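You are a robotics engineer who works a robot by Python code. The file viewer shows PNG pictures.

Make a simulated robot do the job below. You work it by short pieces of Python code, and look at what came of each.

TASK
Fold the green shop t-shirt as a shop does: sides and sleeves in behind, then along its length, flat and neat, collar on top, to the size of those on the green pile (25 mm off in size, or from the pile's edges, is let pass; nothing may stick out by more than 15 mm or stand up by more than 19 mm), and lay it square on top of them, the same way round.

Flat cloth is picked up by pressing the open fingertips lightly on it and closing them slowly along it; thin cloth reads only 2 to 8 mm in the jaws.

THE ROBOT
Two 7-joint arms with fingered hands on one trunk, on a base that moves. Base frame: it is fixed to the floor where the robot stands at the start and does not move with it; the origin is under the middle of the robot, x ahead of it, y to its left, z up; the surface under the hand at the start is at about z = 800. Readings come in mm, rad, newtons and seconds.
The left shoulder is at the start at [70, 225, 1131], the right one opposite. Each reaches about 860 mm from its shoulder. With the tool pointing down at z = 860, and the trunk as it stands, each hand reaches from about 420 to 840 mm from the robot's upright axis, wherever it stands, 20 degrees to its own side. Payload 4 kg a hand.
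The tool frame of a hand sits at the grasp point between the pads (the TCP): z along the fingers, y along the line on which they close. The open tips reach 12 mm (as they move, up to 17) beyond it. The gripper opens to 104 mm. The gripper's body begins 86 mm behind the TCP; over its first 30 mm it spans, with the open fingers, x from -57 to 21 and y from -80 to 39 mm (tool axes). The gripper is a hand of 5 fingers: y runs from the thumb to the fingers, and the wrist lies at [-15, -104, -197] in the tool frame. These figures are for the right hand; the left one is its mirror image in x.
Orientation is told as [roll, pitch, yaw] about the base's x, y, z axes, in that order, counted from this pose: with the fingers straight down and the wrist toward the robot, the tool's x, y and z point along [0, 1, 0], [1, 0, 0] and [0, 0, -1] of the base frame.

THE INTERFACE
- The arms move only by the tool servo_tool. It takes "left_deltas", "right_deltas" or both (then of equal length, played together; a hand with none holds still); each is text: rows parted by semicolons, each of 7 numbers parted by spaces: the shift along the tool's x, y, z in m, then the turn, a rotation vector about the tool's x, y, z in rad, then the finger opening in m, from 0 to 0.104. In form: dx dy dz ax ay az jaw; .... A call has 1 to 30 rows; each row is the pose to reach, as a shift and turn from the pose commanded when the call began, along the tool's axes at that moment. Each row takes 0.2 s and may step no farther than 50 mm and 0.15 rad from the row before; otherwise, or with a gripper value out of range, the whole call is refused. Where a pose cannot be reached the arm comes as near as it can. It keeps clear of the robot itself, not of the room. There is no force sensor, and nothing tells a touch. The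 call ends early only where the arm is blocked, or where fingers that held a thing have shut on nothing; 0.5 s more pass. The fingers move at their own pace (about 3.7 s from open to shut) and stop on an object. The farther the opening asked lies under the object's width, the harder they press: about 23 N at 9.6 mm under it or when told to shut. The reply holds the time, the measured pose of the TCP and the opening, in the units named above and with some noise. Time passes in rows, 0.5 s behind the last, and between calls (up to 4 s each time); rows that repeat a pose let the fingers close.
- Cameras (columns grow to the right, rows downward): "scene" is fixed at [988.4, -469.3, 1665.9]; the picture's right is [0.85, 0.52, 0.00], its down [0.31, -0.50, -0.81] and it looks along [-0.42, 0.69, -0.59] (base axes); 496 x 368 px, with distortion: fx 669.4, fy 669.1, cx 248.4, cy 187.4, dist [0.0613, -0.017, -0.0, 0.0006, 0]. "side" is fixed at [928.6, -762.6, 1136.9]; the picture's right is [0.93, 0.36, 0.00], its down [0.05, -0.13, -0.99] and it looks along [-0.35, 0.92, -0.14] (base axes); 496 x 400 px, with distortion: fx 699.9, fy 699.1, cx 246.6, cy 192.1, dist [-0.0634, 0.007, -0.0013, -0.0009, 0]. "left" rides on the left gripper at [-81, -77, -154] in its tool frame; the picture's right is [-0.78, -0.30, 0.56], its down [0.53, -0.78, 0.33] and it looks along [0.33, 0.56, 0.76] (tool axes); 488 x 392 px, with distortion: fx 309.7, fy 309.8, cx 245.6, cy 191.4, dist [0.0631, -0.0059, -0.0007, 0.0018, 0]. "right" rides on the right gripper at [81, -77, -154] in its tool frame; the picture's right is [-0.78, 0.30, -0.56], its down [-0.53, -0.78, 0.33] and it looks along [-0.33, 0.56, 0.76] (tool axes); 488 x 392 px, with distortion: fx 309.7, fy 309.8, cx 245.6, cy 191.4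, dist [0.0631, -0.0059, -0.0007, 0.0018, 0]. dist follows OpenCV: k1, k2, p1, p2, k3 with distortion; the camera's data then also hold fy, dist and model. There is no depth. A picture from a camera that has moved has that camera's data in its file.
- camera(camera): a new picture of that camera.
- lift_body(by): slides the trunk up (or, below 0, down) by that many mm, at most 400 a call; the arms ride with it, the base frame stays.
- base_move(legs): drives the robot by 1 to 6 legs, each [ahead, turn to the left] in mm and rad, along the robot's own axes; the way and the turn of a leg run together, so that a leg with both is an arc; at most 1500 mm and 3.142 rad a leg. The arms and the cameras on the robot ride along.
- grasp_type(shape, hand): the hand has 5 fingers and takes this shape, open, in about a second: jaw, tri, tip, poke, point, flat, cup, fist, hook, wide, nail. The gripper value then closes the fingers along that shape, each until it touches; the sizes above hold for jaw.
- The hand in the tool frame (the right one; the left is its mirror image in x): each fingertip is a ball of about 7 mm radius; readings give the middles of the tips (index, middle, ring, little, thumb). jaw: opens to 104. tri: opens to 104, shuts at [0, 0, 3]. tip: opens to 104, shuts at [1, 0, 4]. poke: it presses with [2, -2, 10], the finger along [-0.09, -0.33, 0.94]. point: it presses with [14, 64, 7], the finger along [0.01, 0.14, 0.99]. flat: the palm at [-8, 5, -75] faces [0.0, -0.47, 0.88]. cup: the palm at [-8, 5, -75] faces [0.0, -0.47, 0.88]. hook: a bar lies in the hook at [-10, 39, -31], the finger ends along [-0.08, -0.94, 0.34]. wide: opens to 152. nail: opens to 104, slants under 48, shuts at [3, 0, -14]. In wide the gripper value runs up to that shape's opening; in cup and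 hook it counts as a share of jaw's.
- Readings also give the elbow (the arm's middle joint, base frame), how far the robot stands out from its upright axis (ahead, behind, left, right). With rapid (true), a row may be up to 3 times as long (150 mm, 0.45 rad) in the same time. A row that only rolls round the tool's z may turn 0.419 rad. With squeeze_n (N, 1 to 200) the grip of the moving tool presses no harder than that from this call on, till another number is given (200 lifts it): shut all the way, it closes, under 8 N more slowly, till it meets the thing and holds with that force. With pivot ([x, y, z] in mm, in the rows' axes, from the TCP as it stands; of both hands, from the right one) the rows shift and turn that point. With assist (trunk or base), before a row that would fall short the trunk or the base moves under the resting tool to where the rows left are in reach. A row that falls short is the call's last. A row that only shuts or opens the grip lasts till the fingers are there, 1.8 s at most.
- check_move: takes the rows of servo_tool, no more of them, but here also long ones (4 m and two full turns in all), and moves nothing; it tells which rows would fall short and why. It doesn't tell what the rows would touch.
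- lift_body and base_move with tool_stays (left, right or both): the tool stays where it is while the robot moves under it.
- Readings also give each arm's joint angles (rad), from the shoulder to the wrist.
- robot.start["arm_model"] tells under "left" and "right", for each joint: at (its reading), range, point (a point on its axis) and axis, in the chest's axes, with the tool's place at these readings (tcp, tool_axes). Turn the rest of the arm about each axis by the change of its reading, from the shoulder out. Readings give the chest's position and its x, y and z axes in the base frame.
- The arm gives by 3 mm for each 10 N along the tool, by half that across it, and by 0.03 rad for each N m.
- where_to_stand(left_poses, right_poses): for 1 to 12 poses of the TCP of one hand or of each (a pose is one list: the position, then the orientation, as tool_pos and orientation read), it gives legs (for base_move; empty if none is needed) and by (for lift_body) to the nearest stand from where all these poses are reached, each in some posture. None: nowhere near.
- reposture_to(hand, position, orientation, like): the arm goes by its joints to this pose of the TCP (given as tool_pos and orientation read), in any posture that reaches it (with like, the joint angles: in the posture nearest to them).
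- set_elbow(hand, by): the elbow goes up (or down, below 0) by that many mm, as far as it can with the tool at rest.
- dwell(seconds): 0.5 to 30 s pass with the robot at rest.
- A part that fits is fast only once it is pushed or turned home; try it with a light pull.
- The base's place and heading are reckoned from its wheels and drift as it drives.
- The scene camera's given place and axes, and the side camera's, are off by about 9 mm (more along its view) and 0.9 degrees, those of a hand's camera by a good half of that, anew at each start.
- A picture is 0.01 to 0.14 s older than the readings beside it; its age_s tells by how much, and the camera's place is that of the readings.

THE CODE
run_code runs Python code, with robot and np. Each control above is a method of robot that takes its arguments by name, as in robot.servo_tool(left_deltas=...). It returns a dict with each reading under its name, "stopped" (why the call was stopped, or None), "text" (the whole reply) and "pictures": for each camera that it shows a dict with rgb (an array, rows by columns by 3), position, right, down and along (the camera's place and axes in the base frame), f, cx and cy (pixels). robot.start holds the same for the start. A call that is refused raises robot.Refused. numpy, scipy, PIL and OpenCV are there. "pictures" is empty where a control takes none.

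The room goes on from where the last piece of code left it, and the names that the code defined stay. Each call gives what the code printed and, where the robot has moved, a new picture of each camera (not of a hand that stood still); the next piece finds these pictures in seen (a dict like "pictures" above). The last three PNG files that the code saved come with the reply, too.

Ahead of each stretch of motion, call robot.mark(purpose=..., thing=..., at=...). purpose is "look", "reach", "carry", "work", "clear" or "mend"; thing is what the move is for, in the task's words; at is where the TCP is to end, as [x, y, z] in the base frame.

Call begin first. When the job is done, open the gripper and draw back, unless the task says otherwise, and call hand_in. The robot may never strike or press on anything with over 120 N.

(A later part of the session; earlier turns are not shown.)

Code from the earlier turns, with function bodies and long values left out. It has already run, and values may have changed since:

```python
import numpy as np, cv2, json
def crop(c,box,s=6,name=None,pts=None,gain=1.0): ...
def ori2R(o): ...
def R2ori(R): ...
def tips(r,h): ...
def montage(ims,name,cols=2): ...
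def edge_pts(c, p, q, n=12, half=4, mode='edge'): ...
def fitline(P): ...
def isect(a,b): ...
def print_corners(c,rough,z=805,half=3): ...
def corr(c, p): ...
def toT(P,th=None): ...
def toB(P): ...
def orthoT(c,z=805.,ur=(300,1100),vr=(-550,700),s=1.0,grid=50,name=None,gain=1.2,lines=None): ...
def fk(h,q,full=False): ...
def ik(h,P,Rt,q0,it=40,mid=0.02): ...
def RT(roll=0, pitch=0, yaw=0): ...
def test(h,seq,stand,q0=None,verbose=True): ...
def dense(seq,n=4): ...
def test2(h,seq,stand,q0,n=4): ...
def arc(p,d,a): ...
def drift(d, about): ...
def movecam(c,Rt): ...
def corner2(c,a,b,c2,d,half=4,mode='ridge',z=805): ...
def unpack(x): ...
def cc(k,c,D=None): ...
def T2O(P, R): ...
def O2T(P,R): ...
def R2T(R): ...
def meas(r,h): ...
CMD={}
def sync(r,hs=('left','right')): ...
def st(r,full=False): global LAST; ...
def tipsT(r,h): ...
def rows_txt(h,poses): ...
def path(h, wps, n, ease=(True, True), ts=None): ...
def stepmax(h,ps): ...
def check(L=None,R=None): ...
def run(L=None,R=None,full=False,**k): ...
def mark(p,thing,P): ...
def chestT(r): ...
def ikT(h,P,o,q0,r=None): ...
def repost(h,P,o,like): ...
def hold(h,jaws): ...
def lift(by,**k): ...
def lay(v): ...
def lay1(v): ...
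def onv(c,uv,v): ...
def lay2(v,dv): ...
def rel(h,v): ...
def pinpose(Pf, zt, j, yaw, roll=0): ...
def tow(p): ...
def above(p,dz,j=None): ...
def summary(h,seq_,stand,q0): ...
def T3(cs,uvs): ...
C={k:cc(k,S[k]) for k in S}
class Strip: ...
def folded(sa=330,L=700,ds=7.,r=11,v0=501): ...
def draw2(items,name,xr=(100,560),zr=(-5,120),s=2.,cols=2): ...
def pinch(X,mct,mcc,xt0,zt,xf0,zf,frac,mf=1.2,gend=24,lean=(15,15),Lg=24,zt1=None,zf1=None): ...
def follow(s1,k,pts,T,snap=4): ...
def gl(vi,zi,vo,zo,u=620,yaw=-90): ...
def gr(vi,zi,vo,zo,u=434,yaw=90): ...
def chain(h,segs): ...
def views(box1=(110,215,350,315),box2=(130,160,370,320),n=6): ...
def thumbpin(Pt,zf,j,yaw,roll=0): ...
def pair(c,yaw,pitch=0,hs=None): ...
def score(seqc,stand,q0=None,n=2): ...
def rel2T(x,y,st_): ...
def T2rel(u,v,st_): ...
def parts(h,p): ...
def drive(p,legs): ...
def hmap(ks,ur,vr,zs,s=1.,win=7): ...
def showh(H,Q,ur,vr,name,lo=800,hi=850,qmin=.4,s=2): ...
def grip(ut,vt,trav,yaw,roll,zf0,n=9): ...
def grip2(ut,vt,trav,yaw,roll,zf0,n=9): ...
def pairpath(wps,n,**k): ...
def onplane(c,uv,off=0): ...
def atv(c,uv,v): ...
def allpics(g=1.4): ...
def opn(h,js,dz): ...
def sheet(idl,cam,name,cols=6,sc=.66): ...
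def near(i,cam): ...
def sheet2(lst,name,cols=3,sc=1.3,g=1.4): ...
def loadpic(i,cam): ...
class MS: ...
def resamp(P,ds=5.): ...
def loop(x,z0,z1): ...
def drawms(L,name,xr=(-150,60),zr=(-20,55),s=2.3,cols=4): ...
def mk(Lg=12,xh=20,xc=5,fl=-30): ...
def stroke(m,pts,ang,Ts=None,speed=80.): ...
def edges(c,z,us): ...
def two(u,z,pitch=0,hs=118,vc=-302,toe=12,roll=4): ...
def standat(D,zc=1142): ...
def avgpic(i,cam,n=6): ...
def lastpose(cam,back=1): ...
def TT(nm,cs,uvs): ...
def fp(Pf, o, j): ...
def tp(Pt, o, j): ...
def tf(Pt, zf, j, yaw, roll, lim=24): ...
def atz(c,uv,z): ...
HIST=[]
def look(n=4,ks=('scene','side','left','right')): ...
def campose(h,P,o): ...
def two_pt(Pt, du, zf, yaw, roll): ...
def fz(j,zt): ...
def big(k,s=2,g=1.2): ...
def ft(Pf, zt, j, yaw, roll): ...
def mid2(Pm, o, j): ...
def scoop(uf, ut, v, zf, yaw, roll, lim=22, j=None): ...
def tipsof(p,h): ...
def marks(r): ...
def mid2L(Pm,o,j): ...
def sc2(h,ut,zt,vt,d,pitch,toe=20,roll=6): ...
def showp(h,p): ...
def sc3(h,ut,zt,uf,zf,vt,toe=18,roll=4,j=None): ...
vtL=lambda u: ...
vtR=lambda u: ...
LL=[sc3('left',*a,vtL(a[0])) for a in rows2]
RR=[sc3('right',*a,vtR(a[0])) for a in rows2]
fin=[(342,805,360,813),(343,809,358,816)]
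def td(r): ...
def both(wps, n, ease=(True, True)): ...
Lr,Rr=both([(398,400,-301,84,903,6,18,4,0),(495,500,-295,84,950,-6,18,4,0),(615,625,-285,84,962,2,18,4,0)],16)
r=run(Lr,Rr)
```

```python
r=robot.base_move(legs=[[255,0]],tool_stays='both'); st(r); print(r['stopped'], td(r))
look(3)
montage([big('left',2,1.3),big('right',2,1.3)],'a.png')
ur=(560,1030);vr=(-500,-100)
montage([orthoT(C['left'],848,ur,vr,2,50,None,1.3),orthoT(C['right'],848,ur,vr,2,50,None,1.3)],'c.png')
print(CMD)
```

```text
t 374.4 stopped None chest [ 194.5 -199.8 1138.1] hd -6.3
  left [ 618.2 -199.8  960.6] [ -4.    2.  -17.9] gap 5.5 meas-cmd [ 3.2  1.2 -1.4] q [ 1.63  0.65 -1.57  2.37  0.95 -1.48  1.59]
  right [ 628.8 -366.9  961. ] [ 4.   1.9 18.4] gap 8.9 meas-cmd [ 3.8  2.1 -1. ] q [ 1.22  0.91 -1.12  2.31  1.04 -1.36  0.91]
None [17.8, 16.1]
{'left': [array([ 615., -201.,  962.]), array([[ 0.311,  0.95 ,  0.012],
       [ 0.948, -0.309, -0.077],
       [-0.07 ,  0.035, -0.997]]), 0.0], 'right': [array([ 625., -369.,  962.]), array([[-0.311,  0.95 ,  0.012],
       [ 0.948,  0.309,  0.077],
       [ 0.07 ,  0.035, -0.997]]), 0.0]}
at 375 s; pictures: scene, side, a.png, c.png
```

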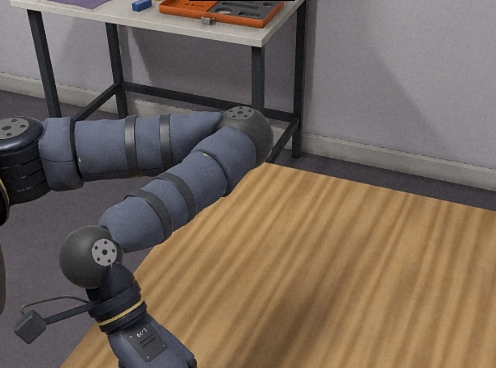

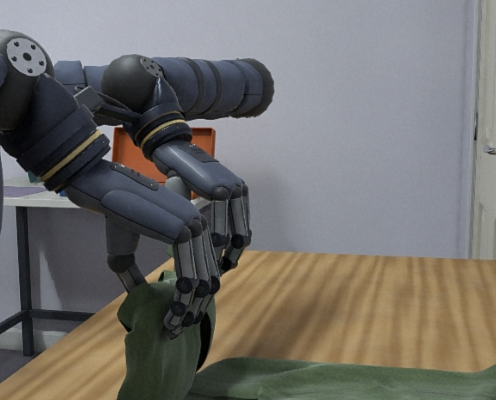

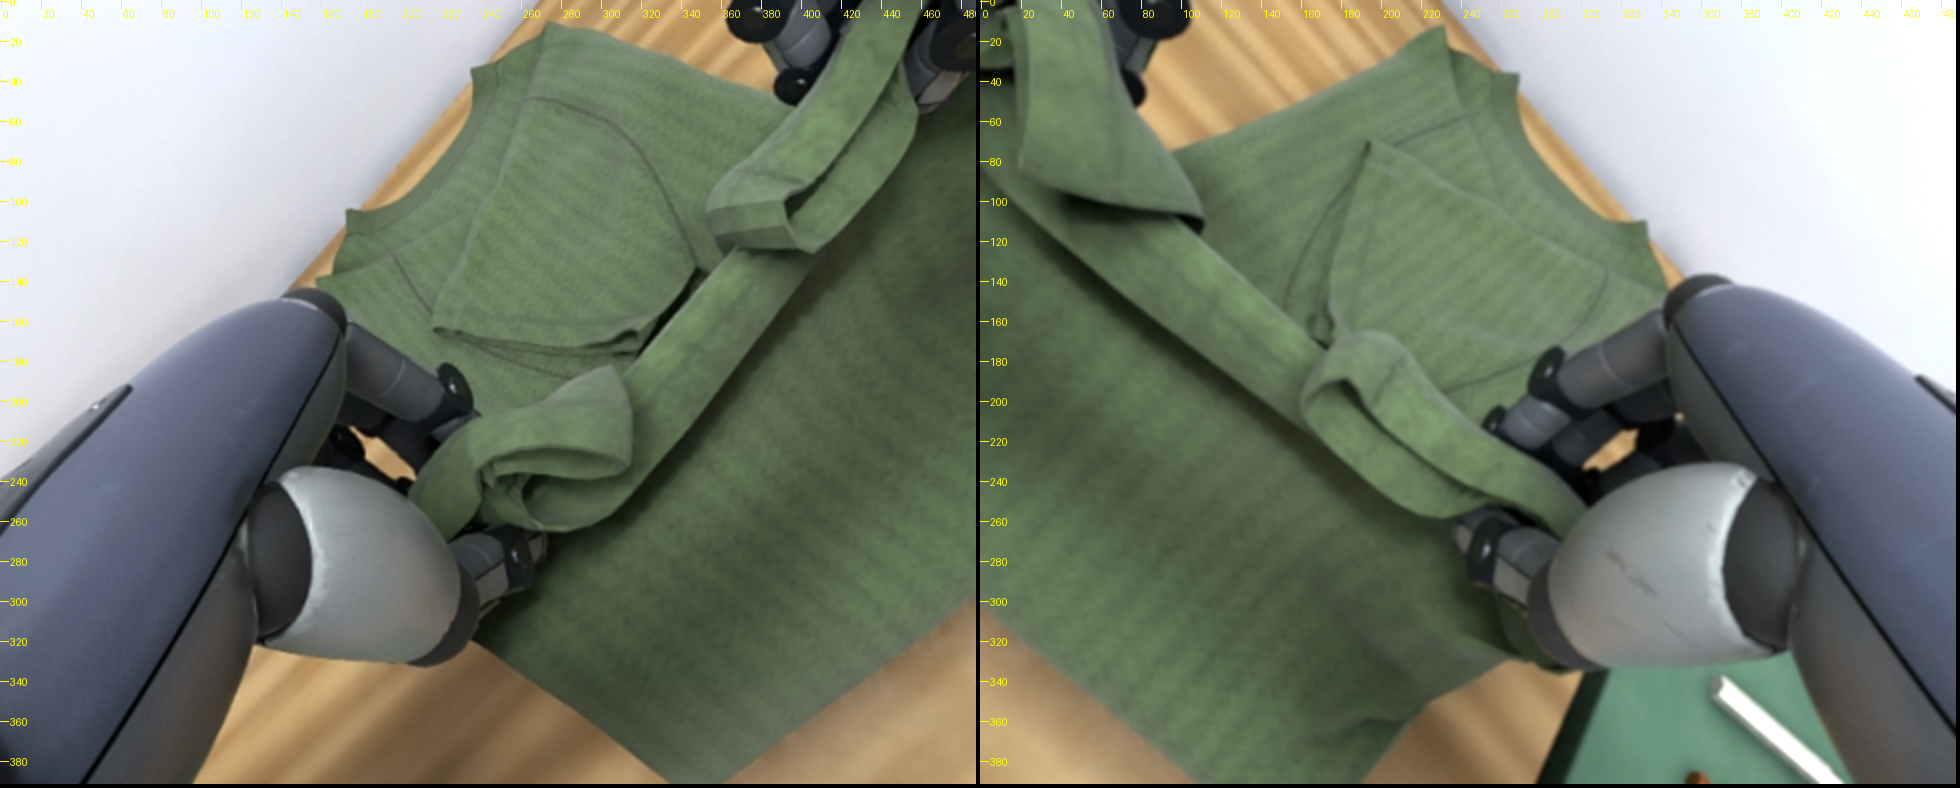

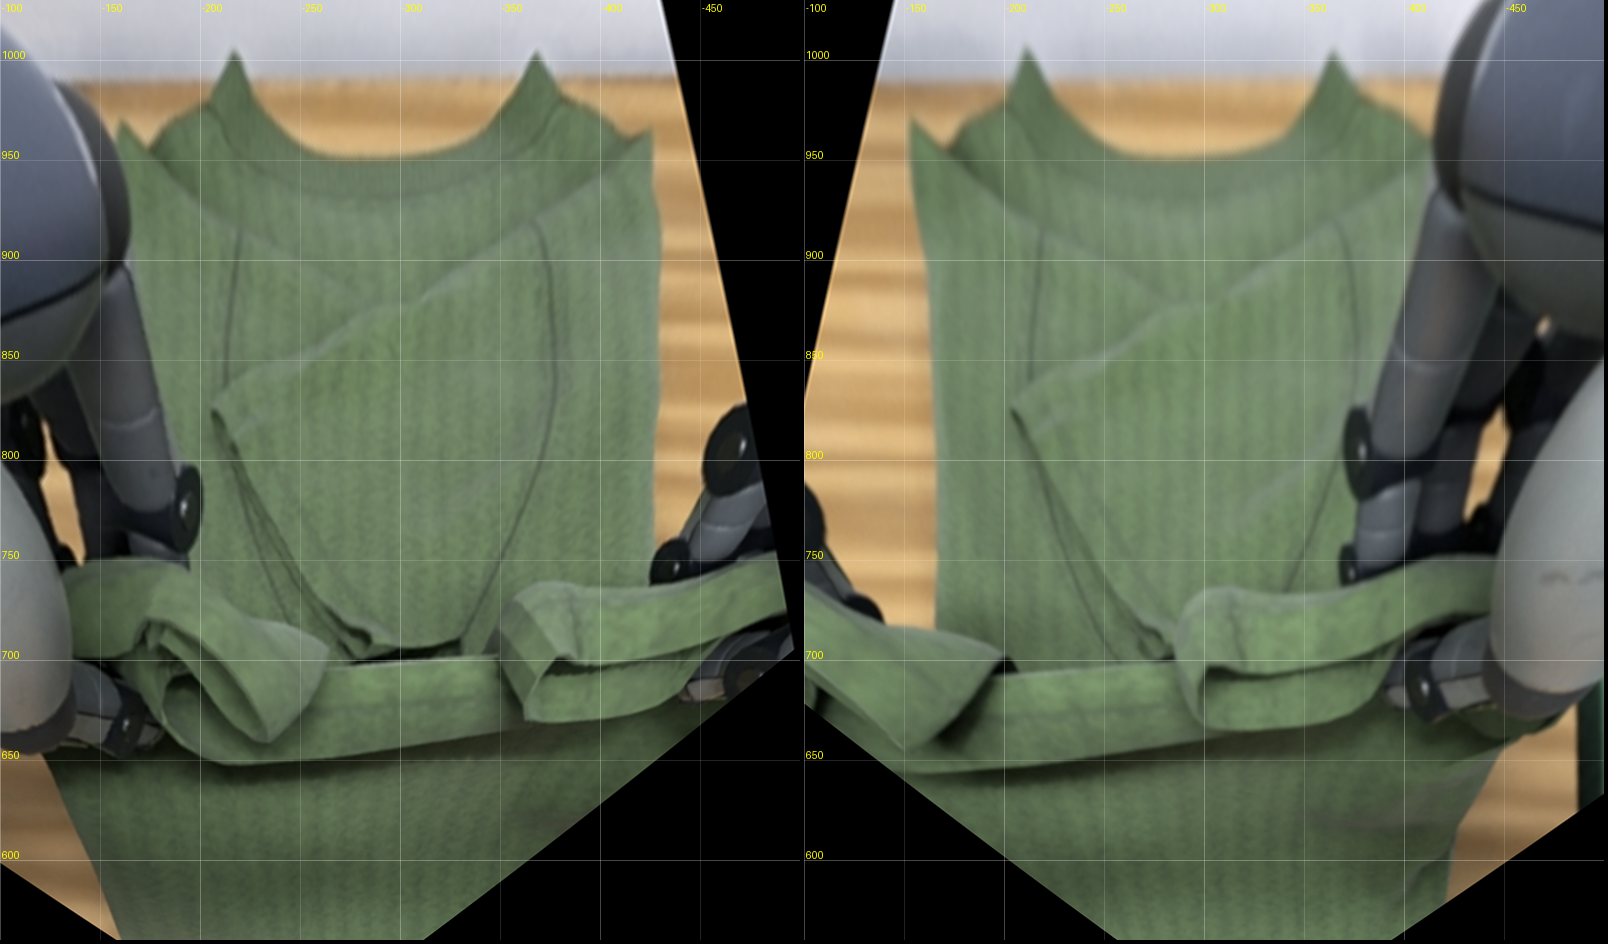

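```python
sync(r)
Lr,Rr=both([(680,690,-288,79,970,-16,20,5,0),(745,757,-292,77,968,-27,22,6,0)],11)
check(Lr,Rr)
r=run(Lr,Rr); print(td(r))
look(3)
montage([big('left',2,1.3),big('right',2,1.3)],'a.png')
montage([big('side',3,1.3)],'b.png',1)
```

```text
left 11 rows, max step 17.8 mm 0.074 rad
right 11 rows, max step 17.9 mm 0.074 rad
every row is in reach
left fingertips at the last pose, as now bent (base frame): [[780.0, -95.0, 960.0], [783.0, -77.0, 960.0], [784.0, -61.0, 962.0], [793.0, -45.0, 972.0], [768.0, -87.0, 970.0]]
right fingertips at the last pose, as now bent (base frame): [[816.0, -226.0, 960.0], [824.0, -240.0, 959.0], [830.0, -256.0, 962.0], [844.0, -267.0, 971.0], [807.0, -236.0, 970.0]]
t 377.3 stopped None chest [ 193.9 -199.9 1136.8] hd -6.3
  left [ 744.6 -215.3  968.1] [ -6.  -26.9 -21.8] gap 5.2 meas-cmd [-0.4 -0.3  0.1] q [ 1.64  0.42 -1.5   1.45  1.55 -1.48  0.83]
  right [ 756.3 -368.4  968.5] [  6.1 -26.8  22.1] gap 8.9 meas-cmd [-0.7  0.6  0.5] q [ 1.45  0.42 -1.19  1.31  1.39 -1.66  0.39]
[17.2, 16.0]
at 378 s; pictures: scene, right, left, side, a.png, b.png
```

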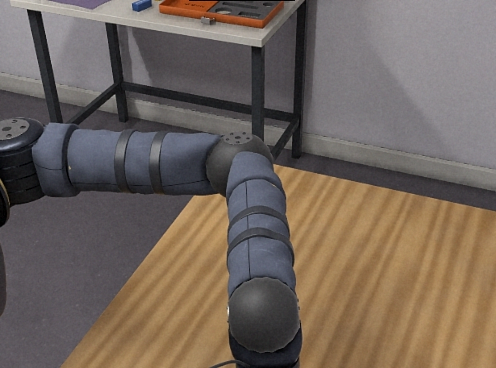

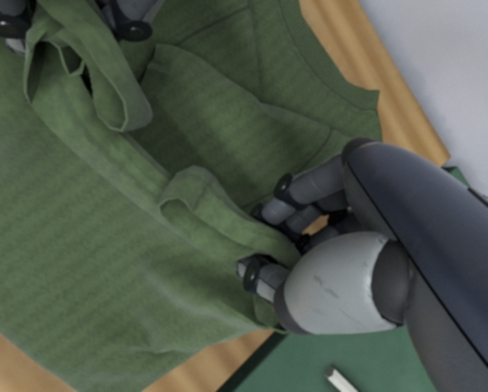

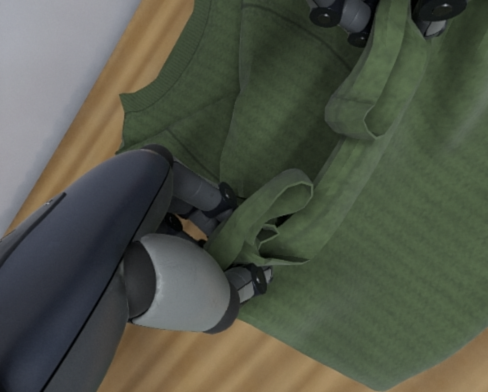

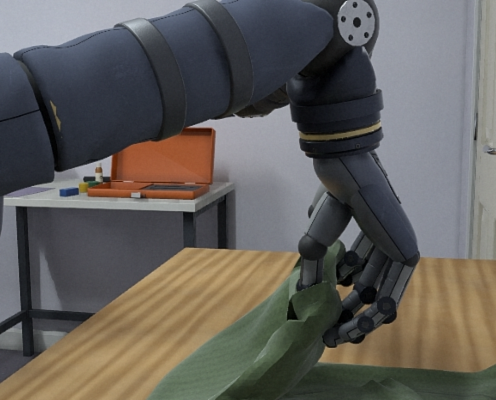

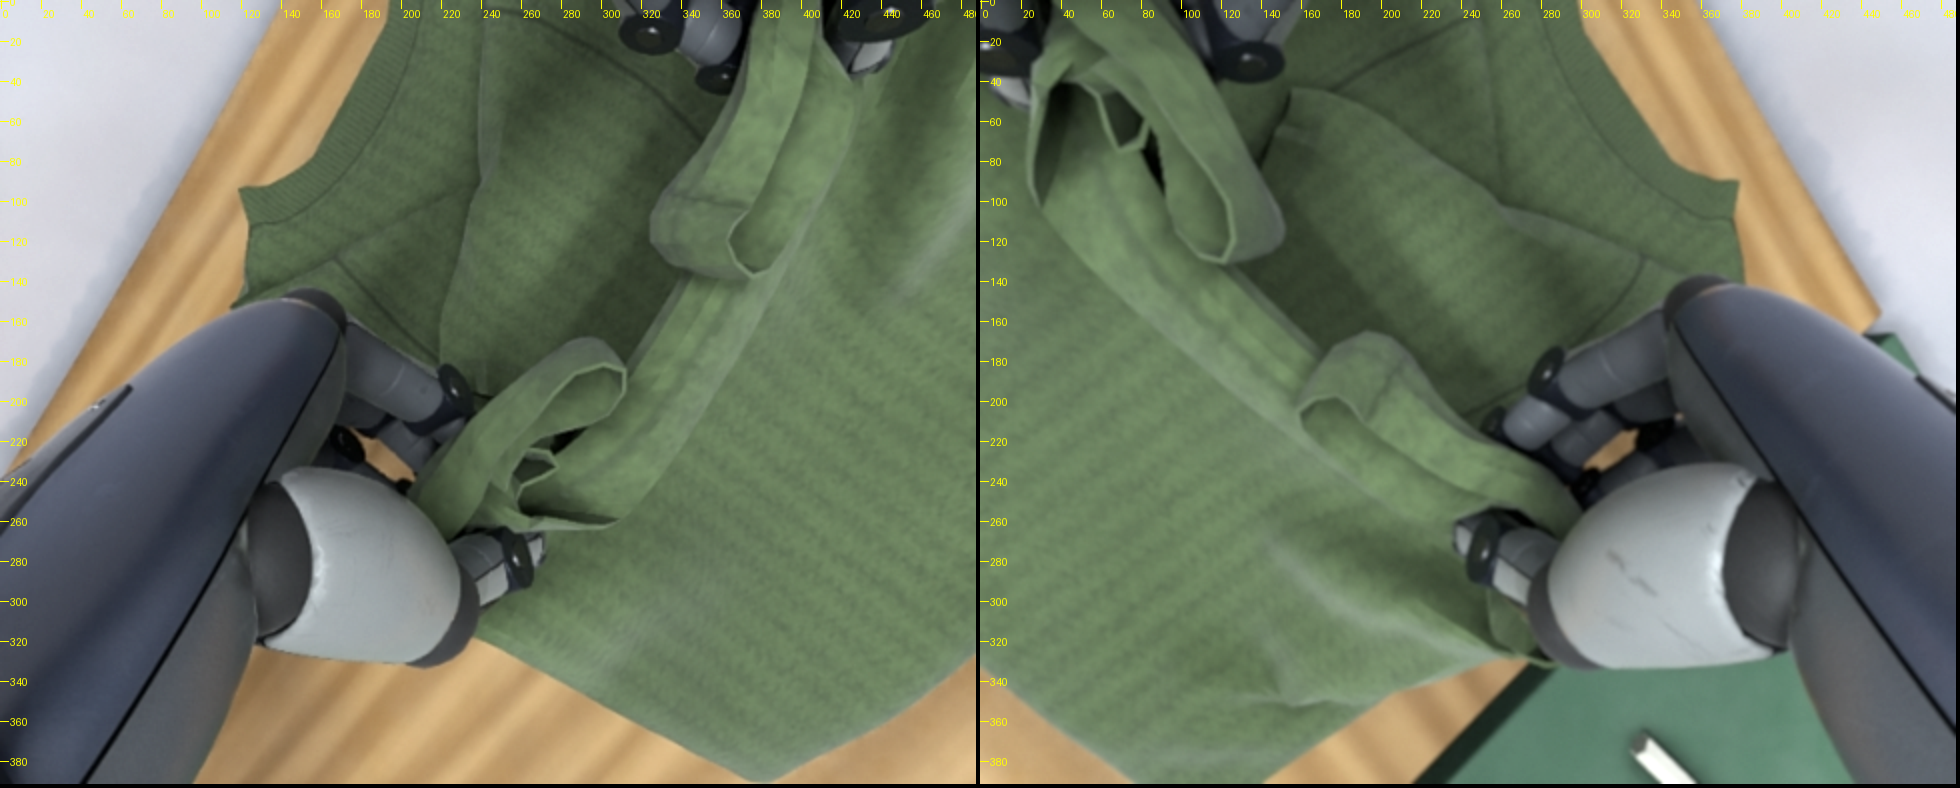

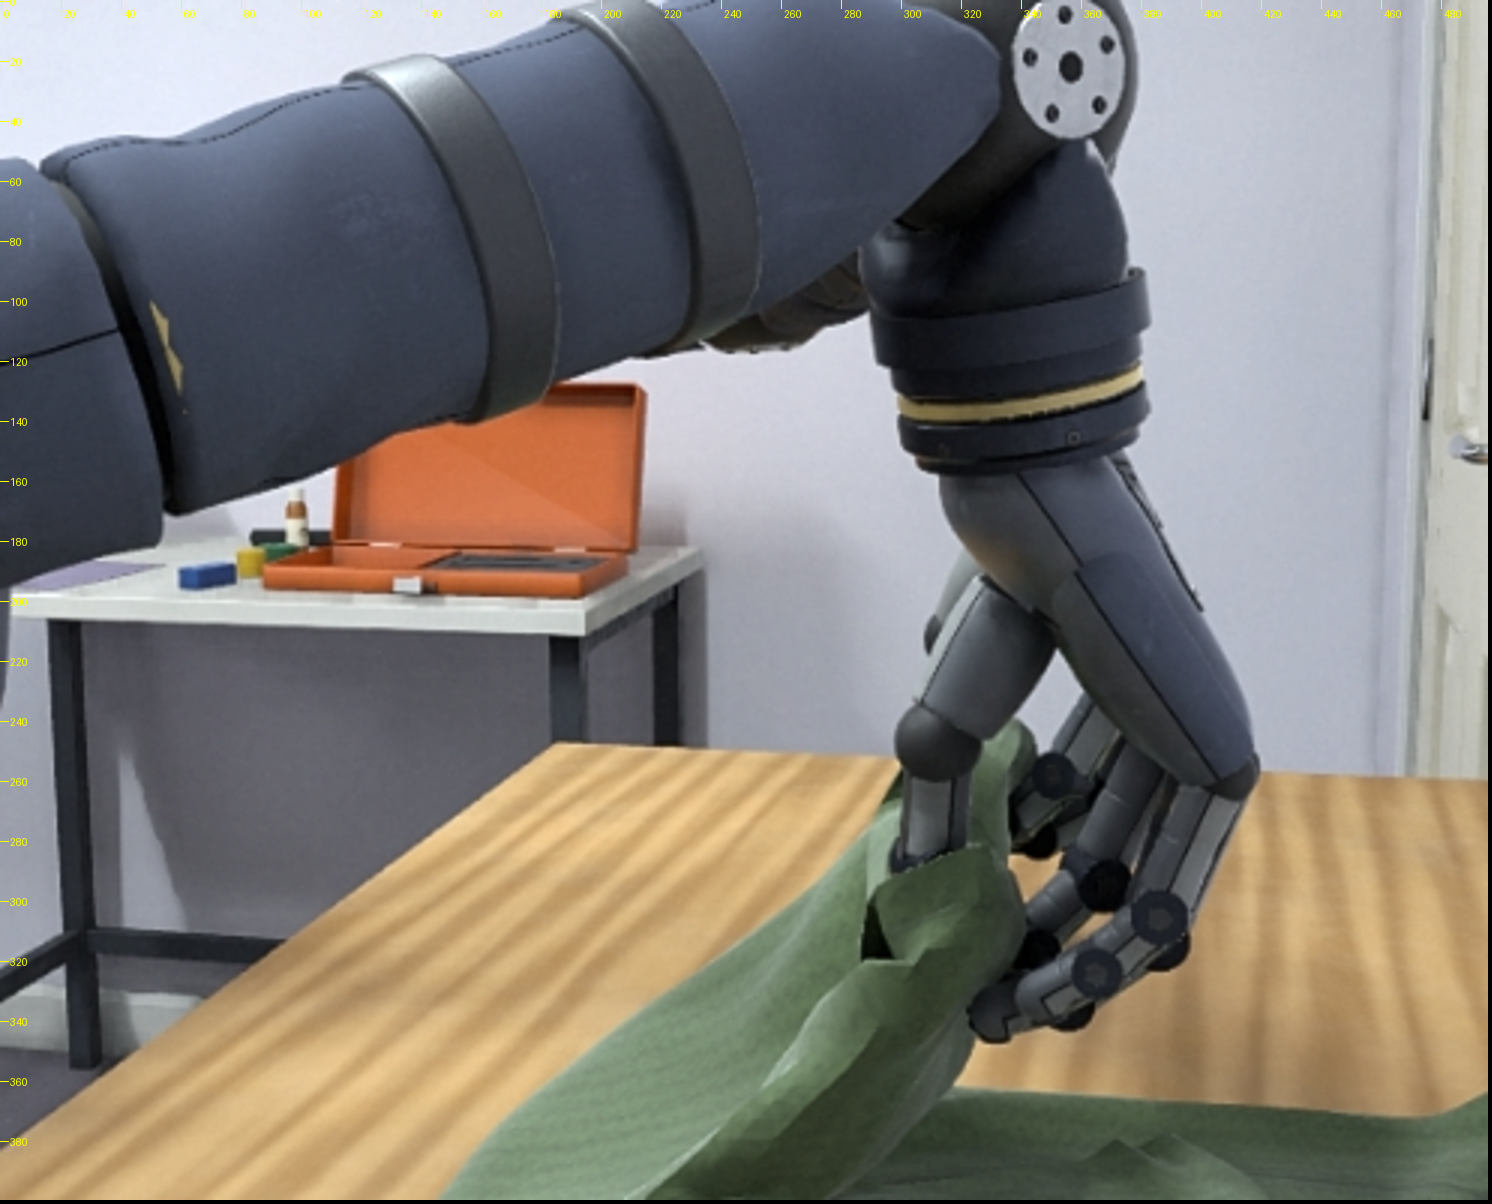

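```python
Cq=HIST[-2]; cs=[Cq['left'],Cq['right']]
montage([crop(Cq['left'],(140,0,300,160),6,gain=1.3),crop(Cq['right'],(200,0,360,160),6,gain=1.3)],'a.png')
TT('L neck',cs,[(173,104),(269,37)])
TT('R neck',cs,[(237,34),(332,109)])
TT('L sh',cs,[(158,139),(232,13)])
TT('L shoulder pt',cs,[(196,128),(241,58)])
TT('R shoulder pt',cs,[(263,48),(313,127)])
TT('cuff top',cs,[(216,165),(194,71)])
print(atz(C['left'],(119,93),852),atz(C['right'],(379,89),852),atz(C['left'],(168,130),851),atz(C['right'],(331,128),853))
```

```text
L neck [ 971.2 -219.5  866.6] [[0.0, 0.0], [0.0, -0.0]]
R neck [ 955.8 -357.9  873.8] [[-0.5, -0.7], [-0.7, 0.5]]
L sh [ 938.4 -167.   866.3] [[-0.3, -0.3], [-0.3, 0.3]]
L shoulder pt [ 911.2 -218.9  848.8] [[-0.2, -0.2], [-0.2, 0.2]]
R shoulder pt [ 870.3 -352.4  885.6] [[-1.3, -1.8], [-1.7, 1.3]]
cuff top [ 821.1 -205.7  851. ] [[0.0, 0.0], [0.0, -0.0]]
[ 987. -216.  852.] [ 990. -364.  852.] [ 911. -220.  851.] [ 917. -363.  853.]
at 378 s; pictures: a.png
```

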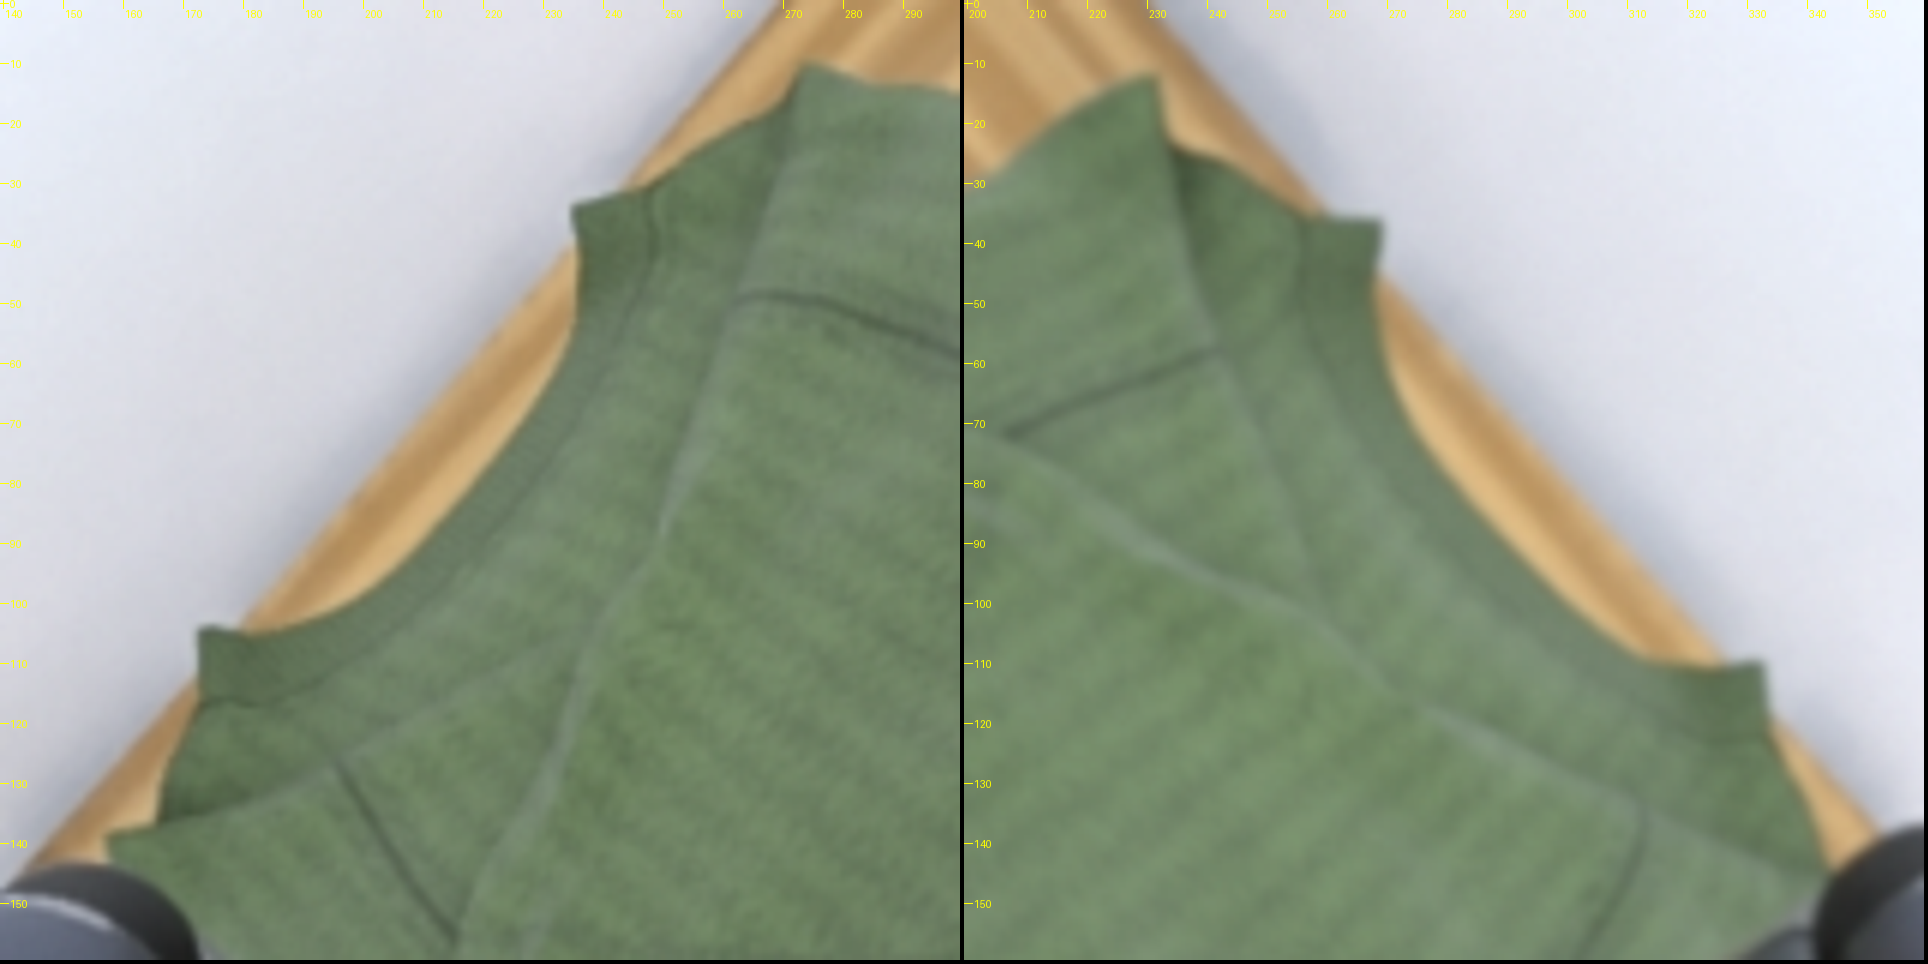

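```python
cs=[C['left'],C['right']]
montage([crop(C['left'],(220,0,440,280),4,gain=1.6),crop(C['right'],(10,0,300,280),3,gain=1.6)],'a.png')
print(tipsT(r,'left')[[0,4]].round(),tipsT(r,'right')[[0,4]].round())
TT('L loop end',cs,[(311,186),(120,130)])
TT('L hem kink',cs,[(308,260),(30,103)])
TT('L small loop',cs,[(277,231),(79,73)])
TT('R loop end',cs,[(377,136),(160,205)])
TT('R seam end',cs,[(378,104),(190,211)])
```

```text
[[ 749. -225.  960.]
 [ 739. -215.  970.]] [[ 762. -359.  960.]
 [ 752. -368.  969.]]
L loop end [ 743.  -272.7  985.7] [[0.1, 0.0], [0.1, -0.1]]
L hem kink [ 719.9 -237.9  967.6] [[-0.0, -0.0], [-0.0, 0.0]]
L small loop [ 744.3 -240.4  974.5] [[-2.0, -1.1], [-2.0, 2.0]]
R loop end [ 734.6 -310.9  980.2] [[-1.2, -0.4], [-0.7, 1.0]]
R seam end [ 743.7 -321.8  985.7] [[-1.4, -0.4], [-0.8, 1.1]]
at 378 s; pictures: a.png
```

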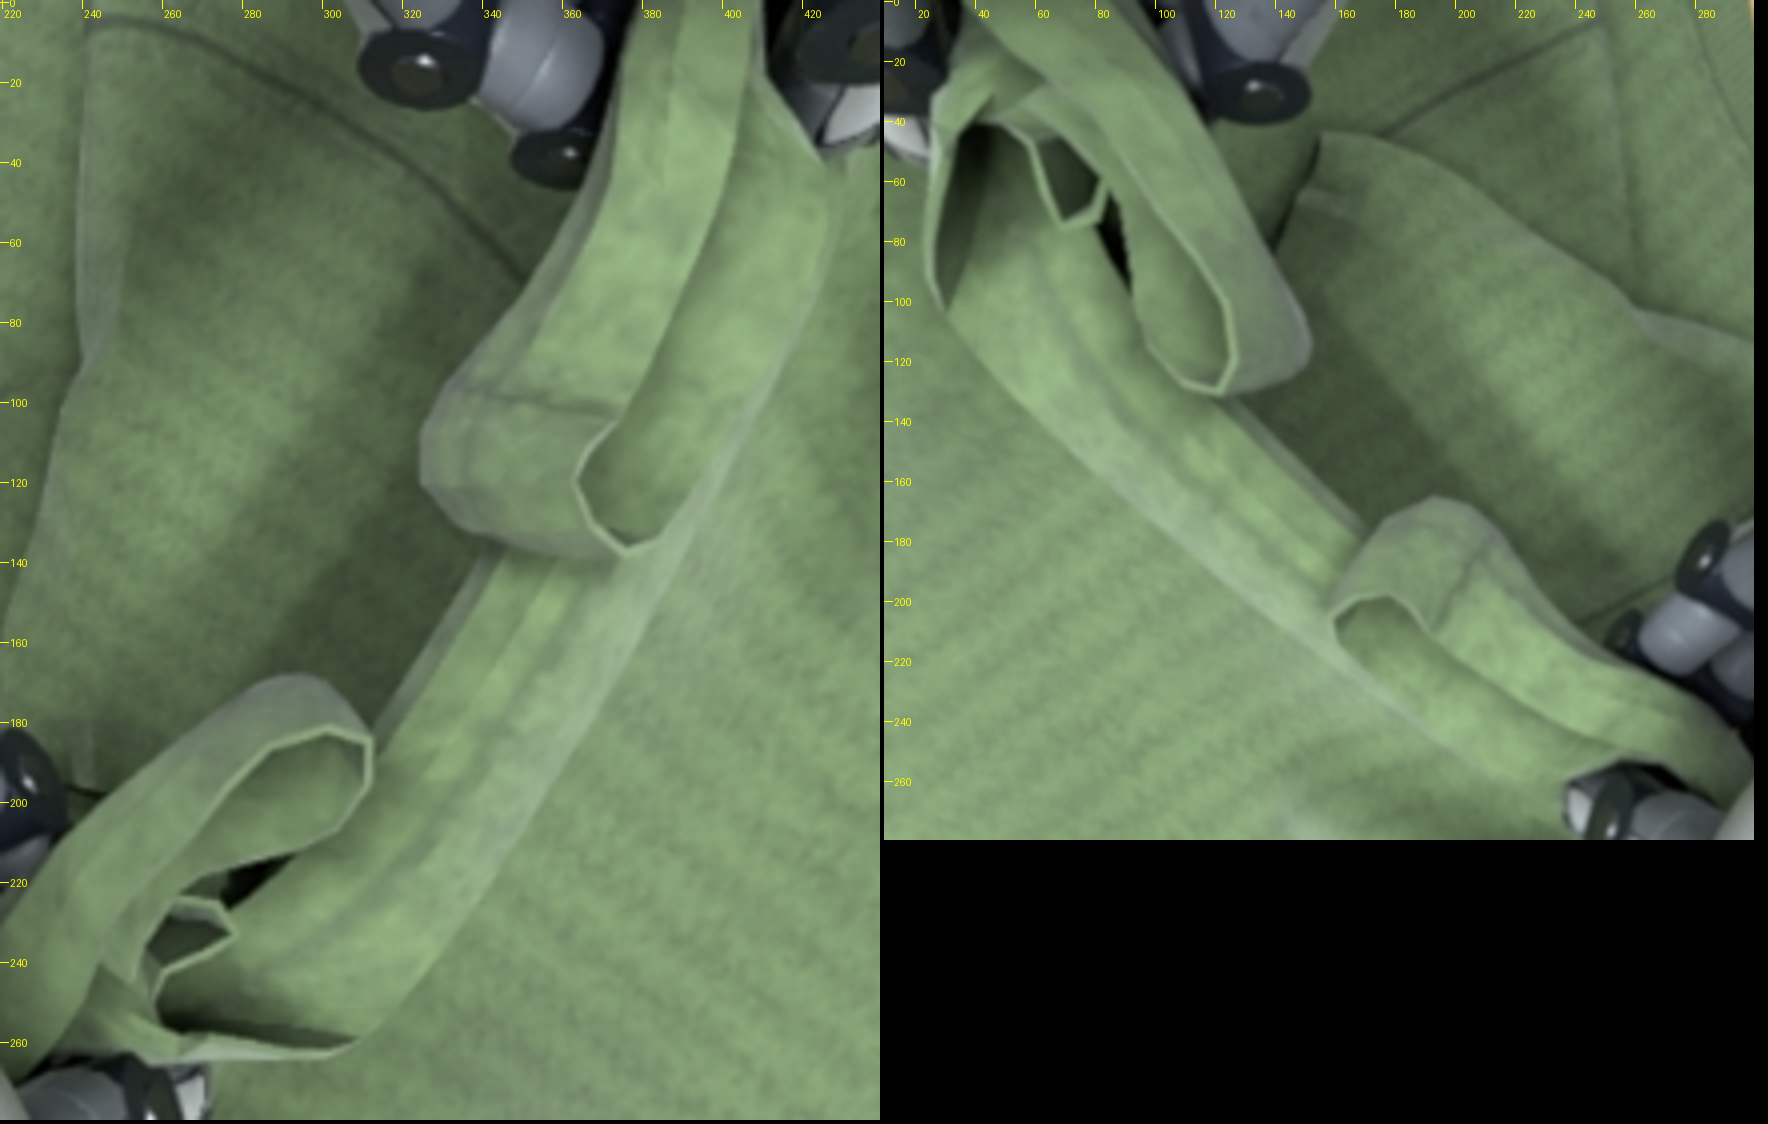

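```python
Lr,Rr=both([(808,818,-292,80,968,-14,20,5,0),(858,866,-292,83,955,-3,18,4,0),(893,899,-292,84,912,2,18,4,0),(910,915,-292,84,872,3,18,4,0)],17)
check(Lr,Rr)
r=run(Lr,Rr); print(td(r))
look(3)
montage([big('left',2,1.3),big('right',2,1.3)],'a.png')
montage([big('side',3,1.3)],'b.png',1)
ur=(760,1030);vr=(-470,-120)
montage([orthoT(C['left'],855,ur,vr,2.7,20,None,1.4),orthoT(C['right'],855,ur,vr,2.7,20,None,1.4)],'c.png')
```

```text
left 17 rows, max step 19.1 mm 0.055 rad
right 17 rows, max step 18.7 mm 0.055 rad
every row is in reach
left fingertips at the last pose, as now bent (base frame): [[945.0, -60.0, 869.0], [948.0, -42.0, 870.0], [945.0, -26.0, 870.0], [948.0, -9.0, 882.0], [929.0, -52.0, 871.0]]
right fingertips at the last pose, as now bent (base frame): [[977.0, -205.0, 870.0], [984.0, -220.0, 869.0], [988.0, -237.0, 870.0], [996.0, -250.0, 882.0], [965.0, -217.0, 872.0]]
t 381.4 stopped None chest [ 193.7 -199.7 1138.2] hd -6.3
  left [ 909.6 -207.9  872.4] [ -4.    2.9 -17.9] gap 4.4 meas-cmd [-0.4  0.1  0.4] q [ 1.44  0.4  -1.59  1.21  1.05 -0.88  0.82]
  right [ 914.3 -375.6  872.8] [ 4.1  3.  18.1] gap 8.9 meas-cmd [-0.7  0.4  0.8] q [ 1.26  0.34 -1.16  0.98  1.12 -0.94  0.17]
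[17.8, 16.5]
at 382 s; pictures: scene, right, left, side, a.png, b.png, c.png
```

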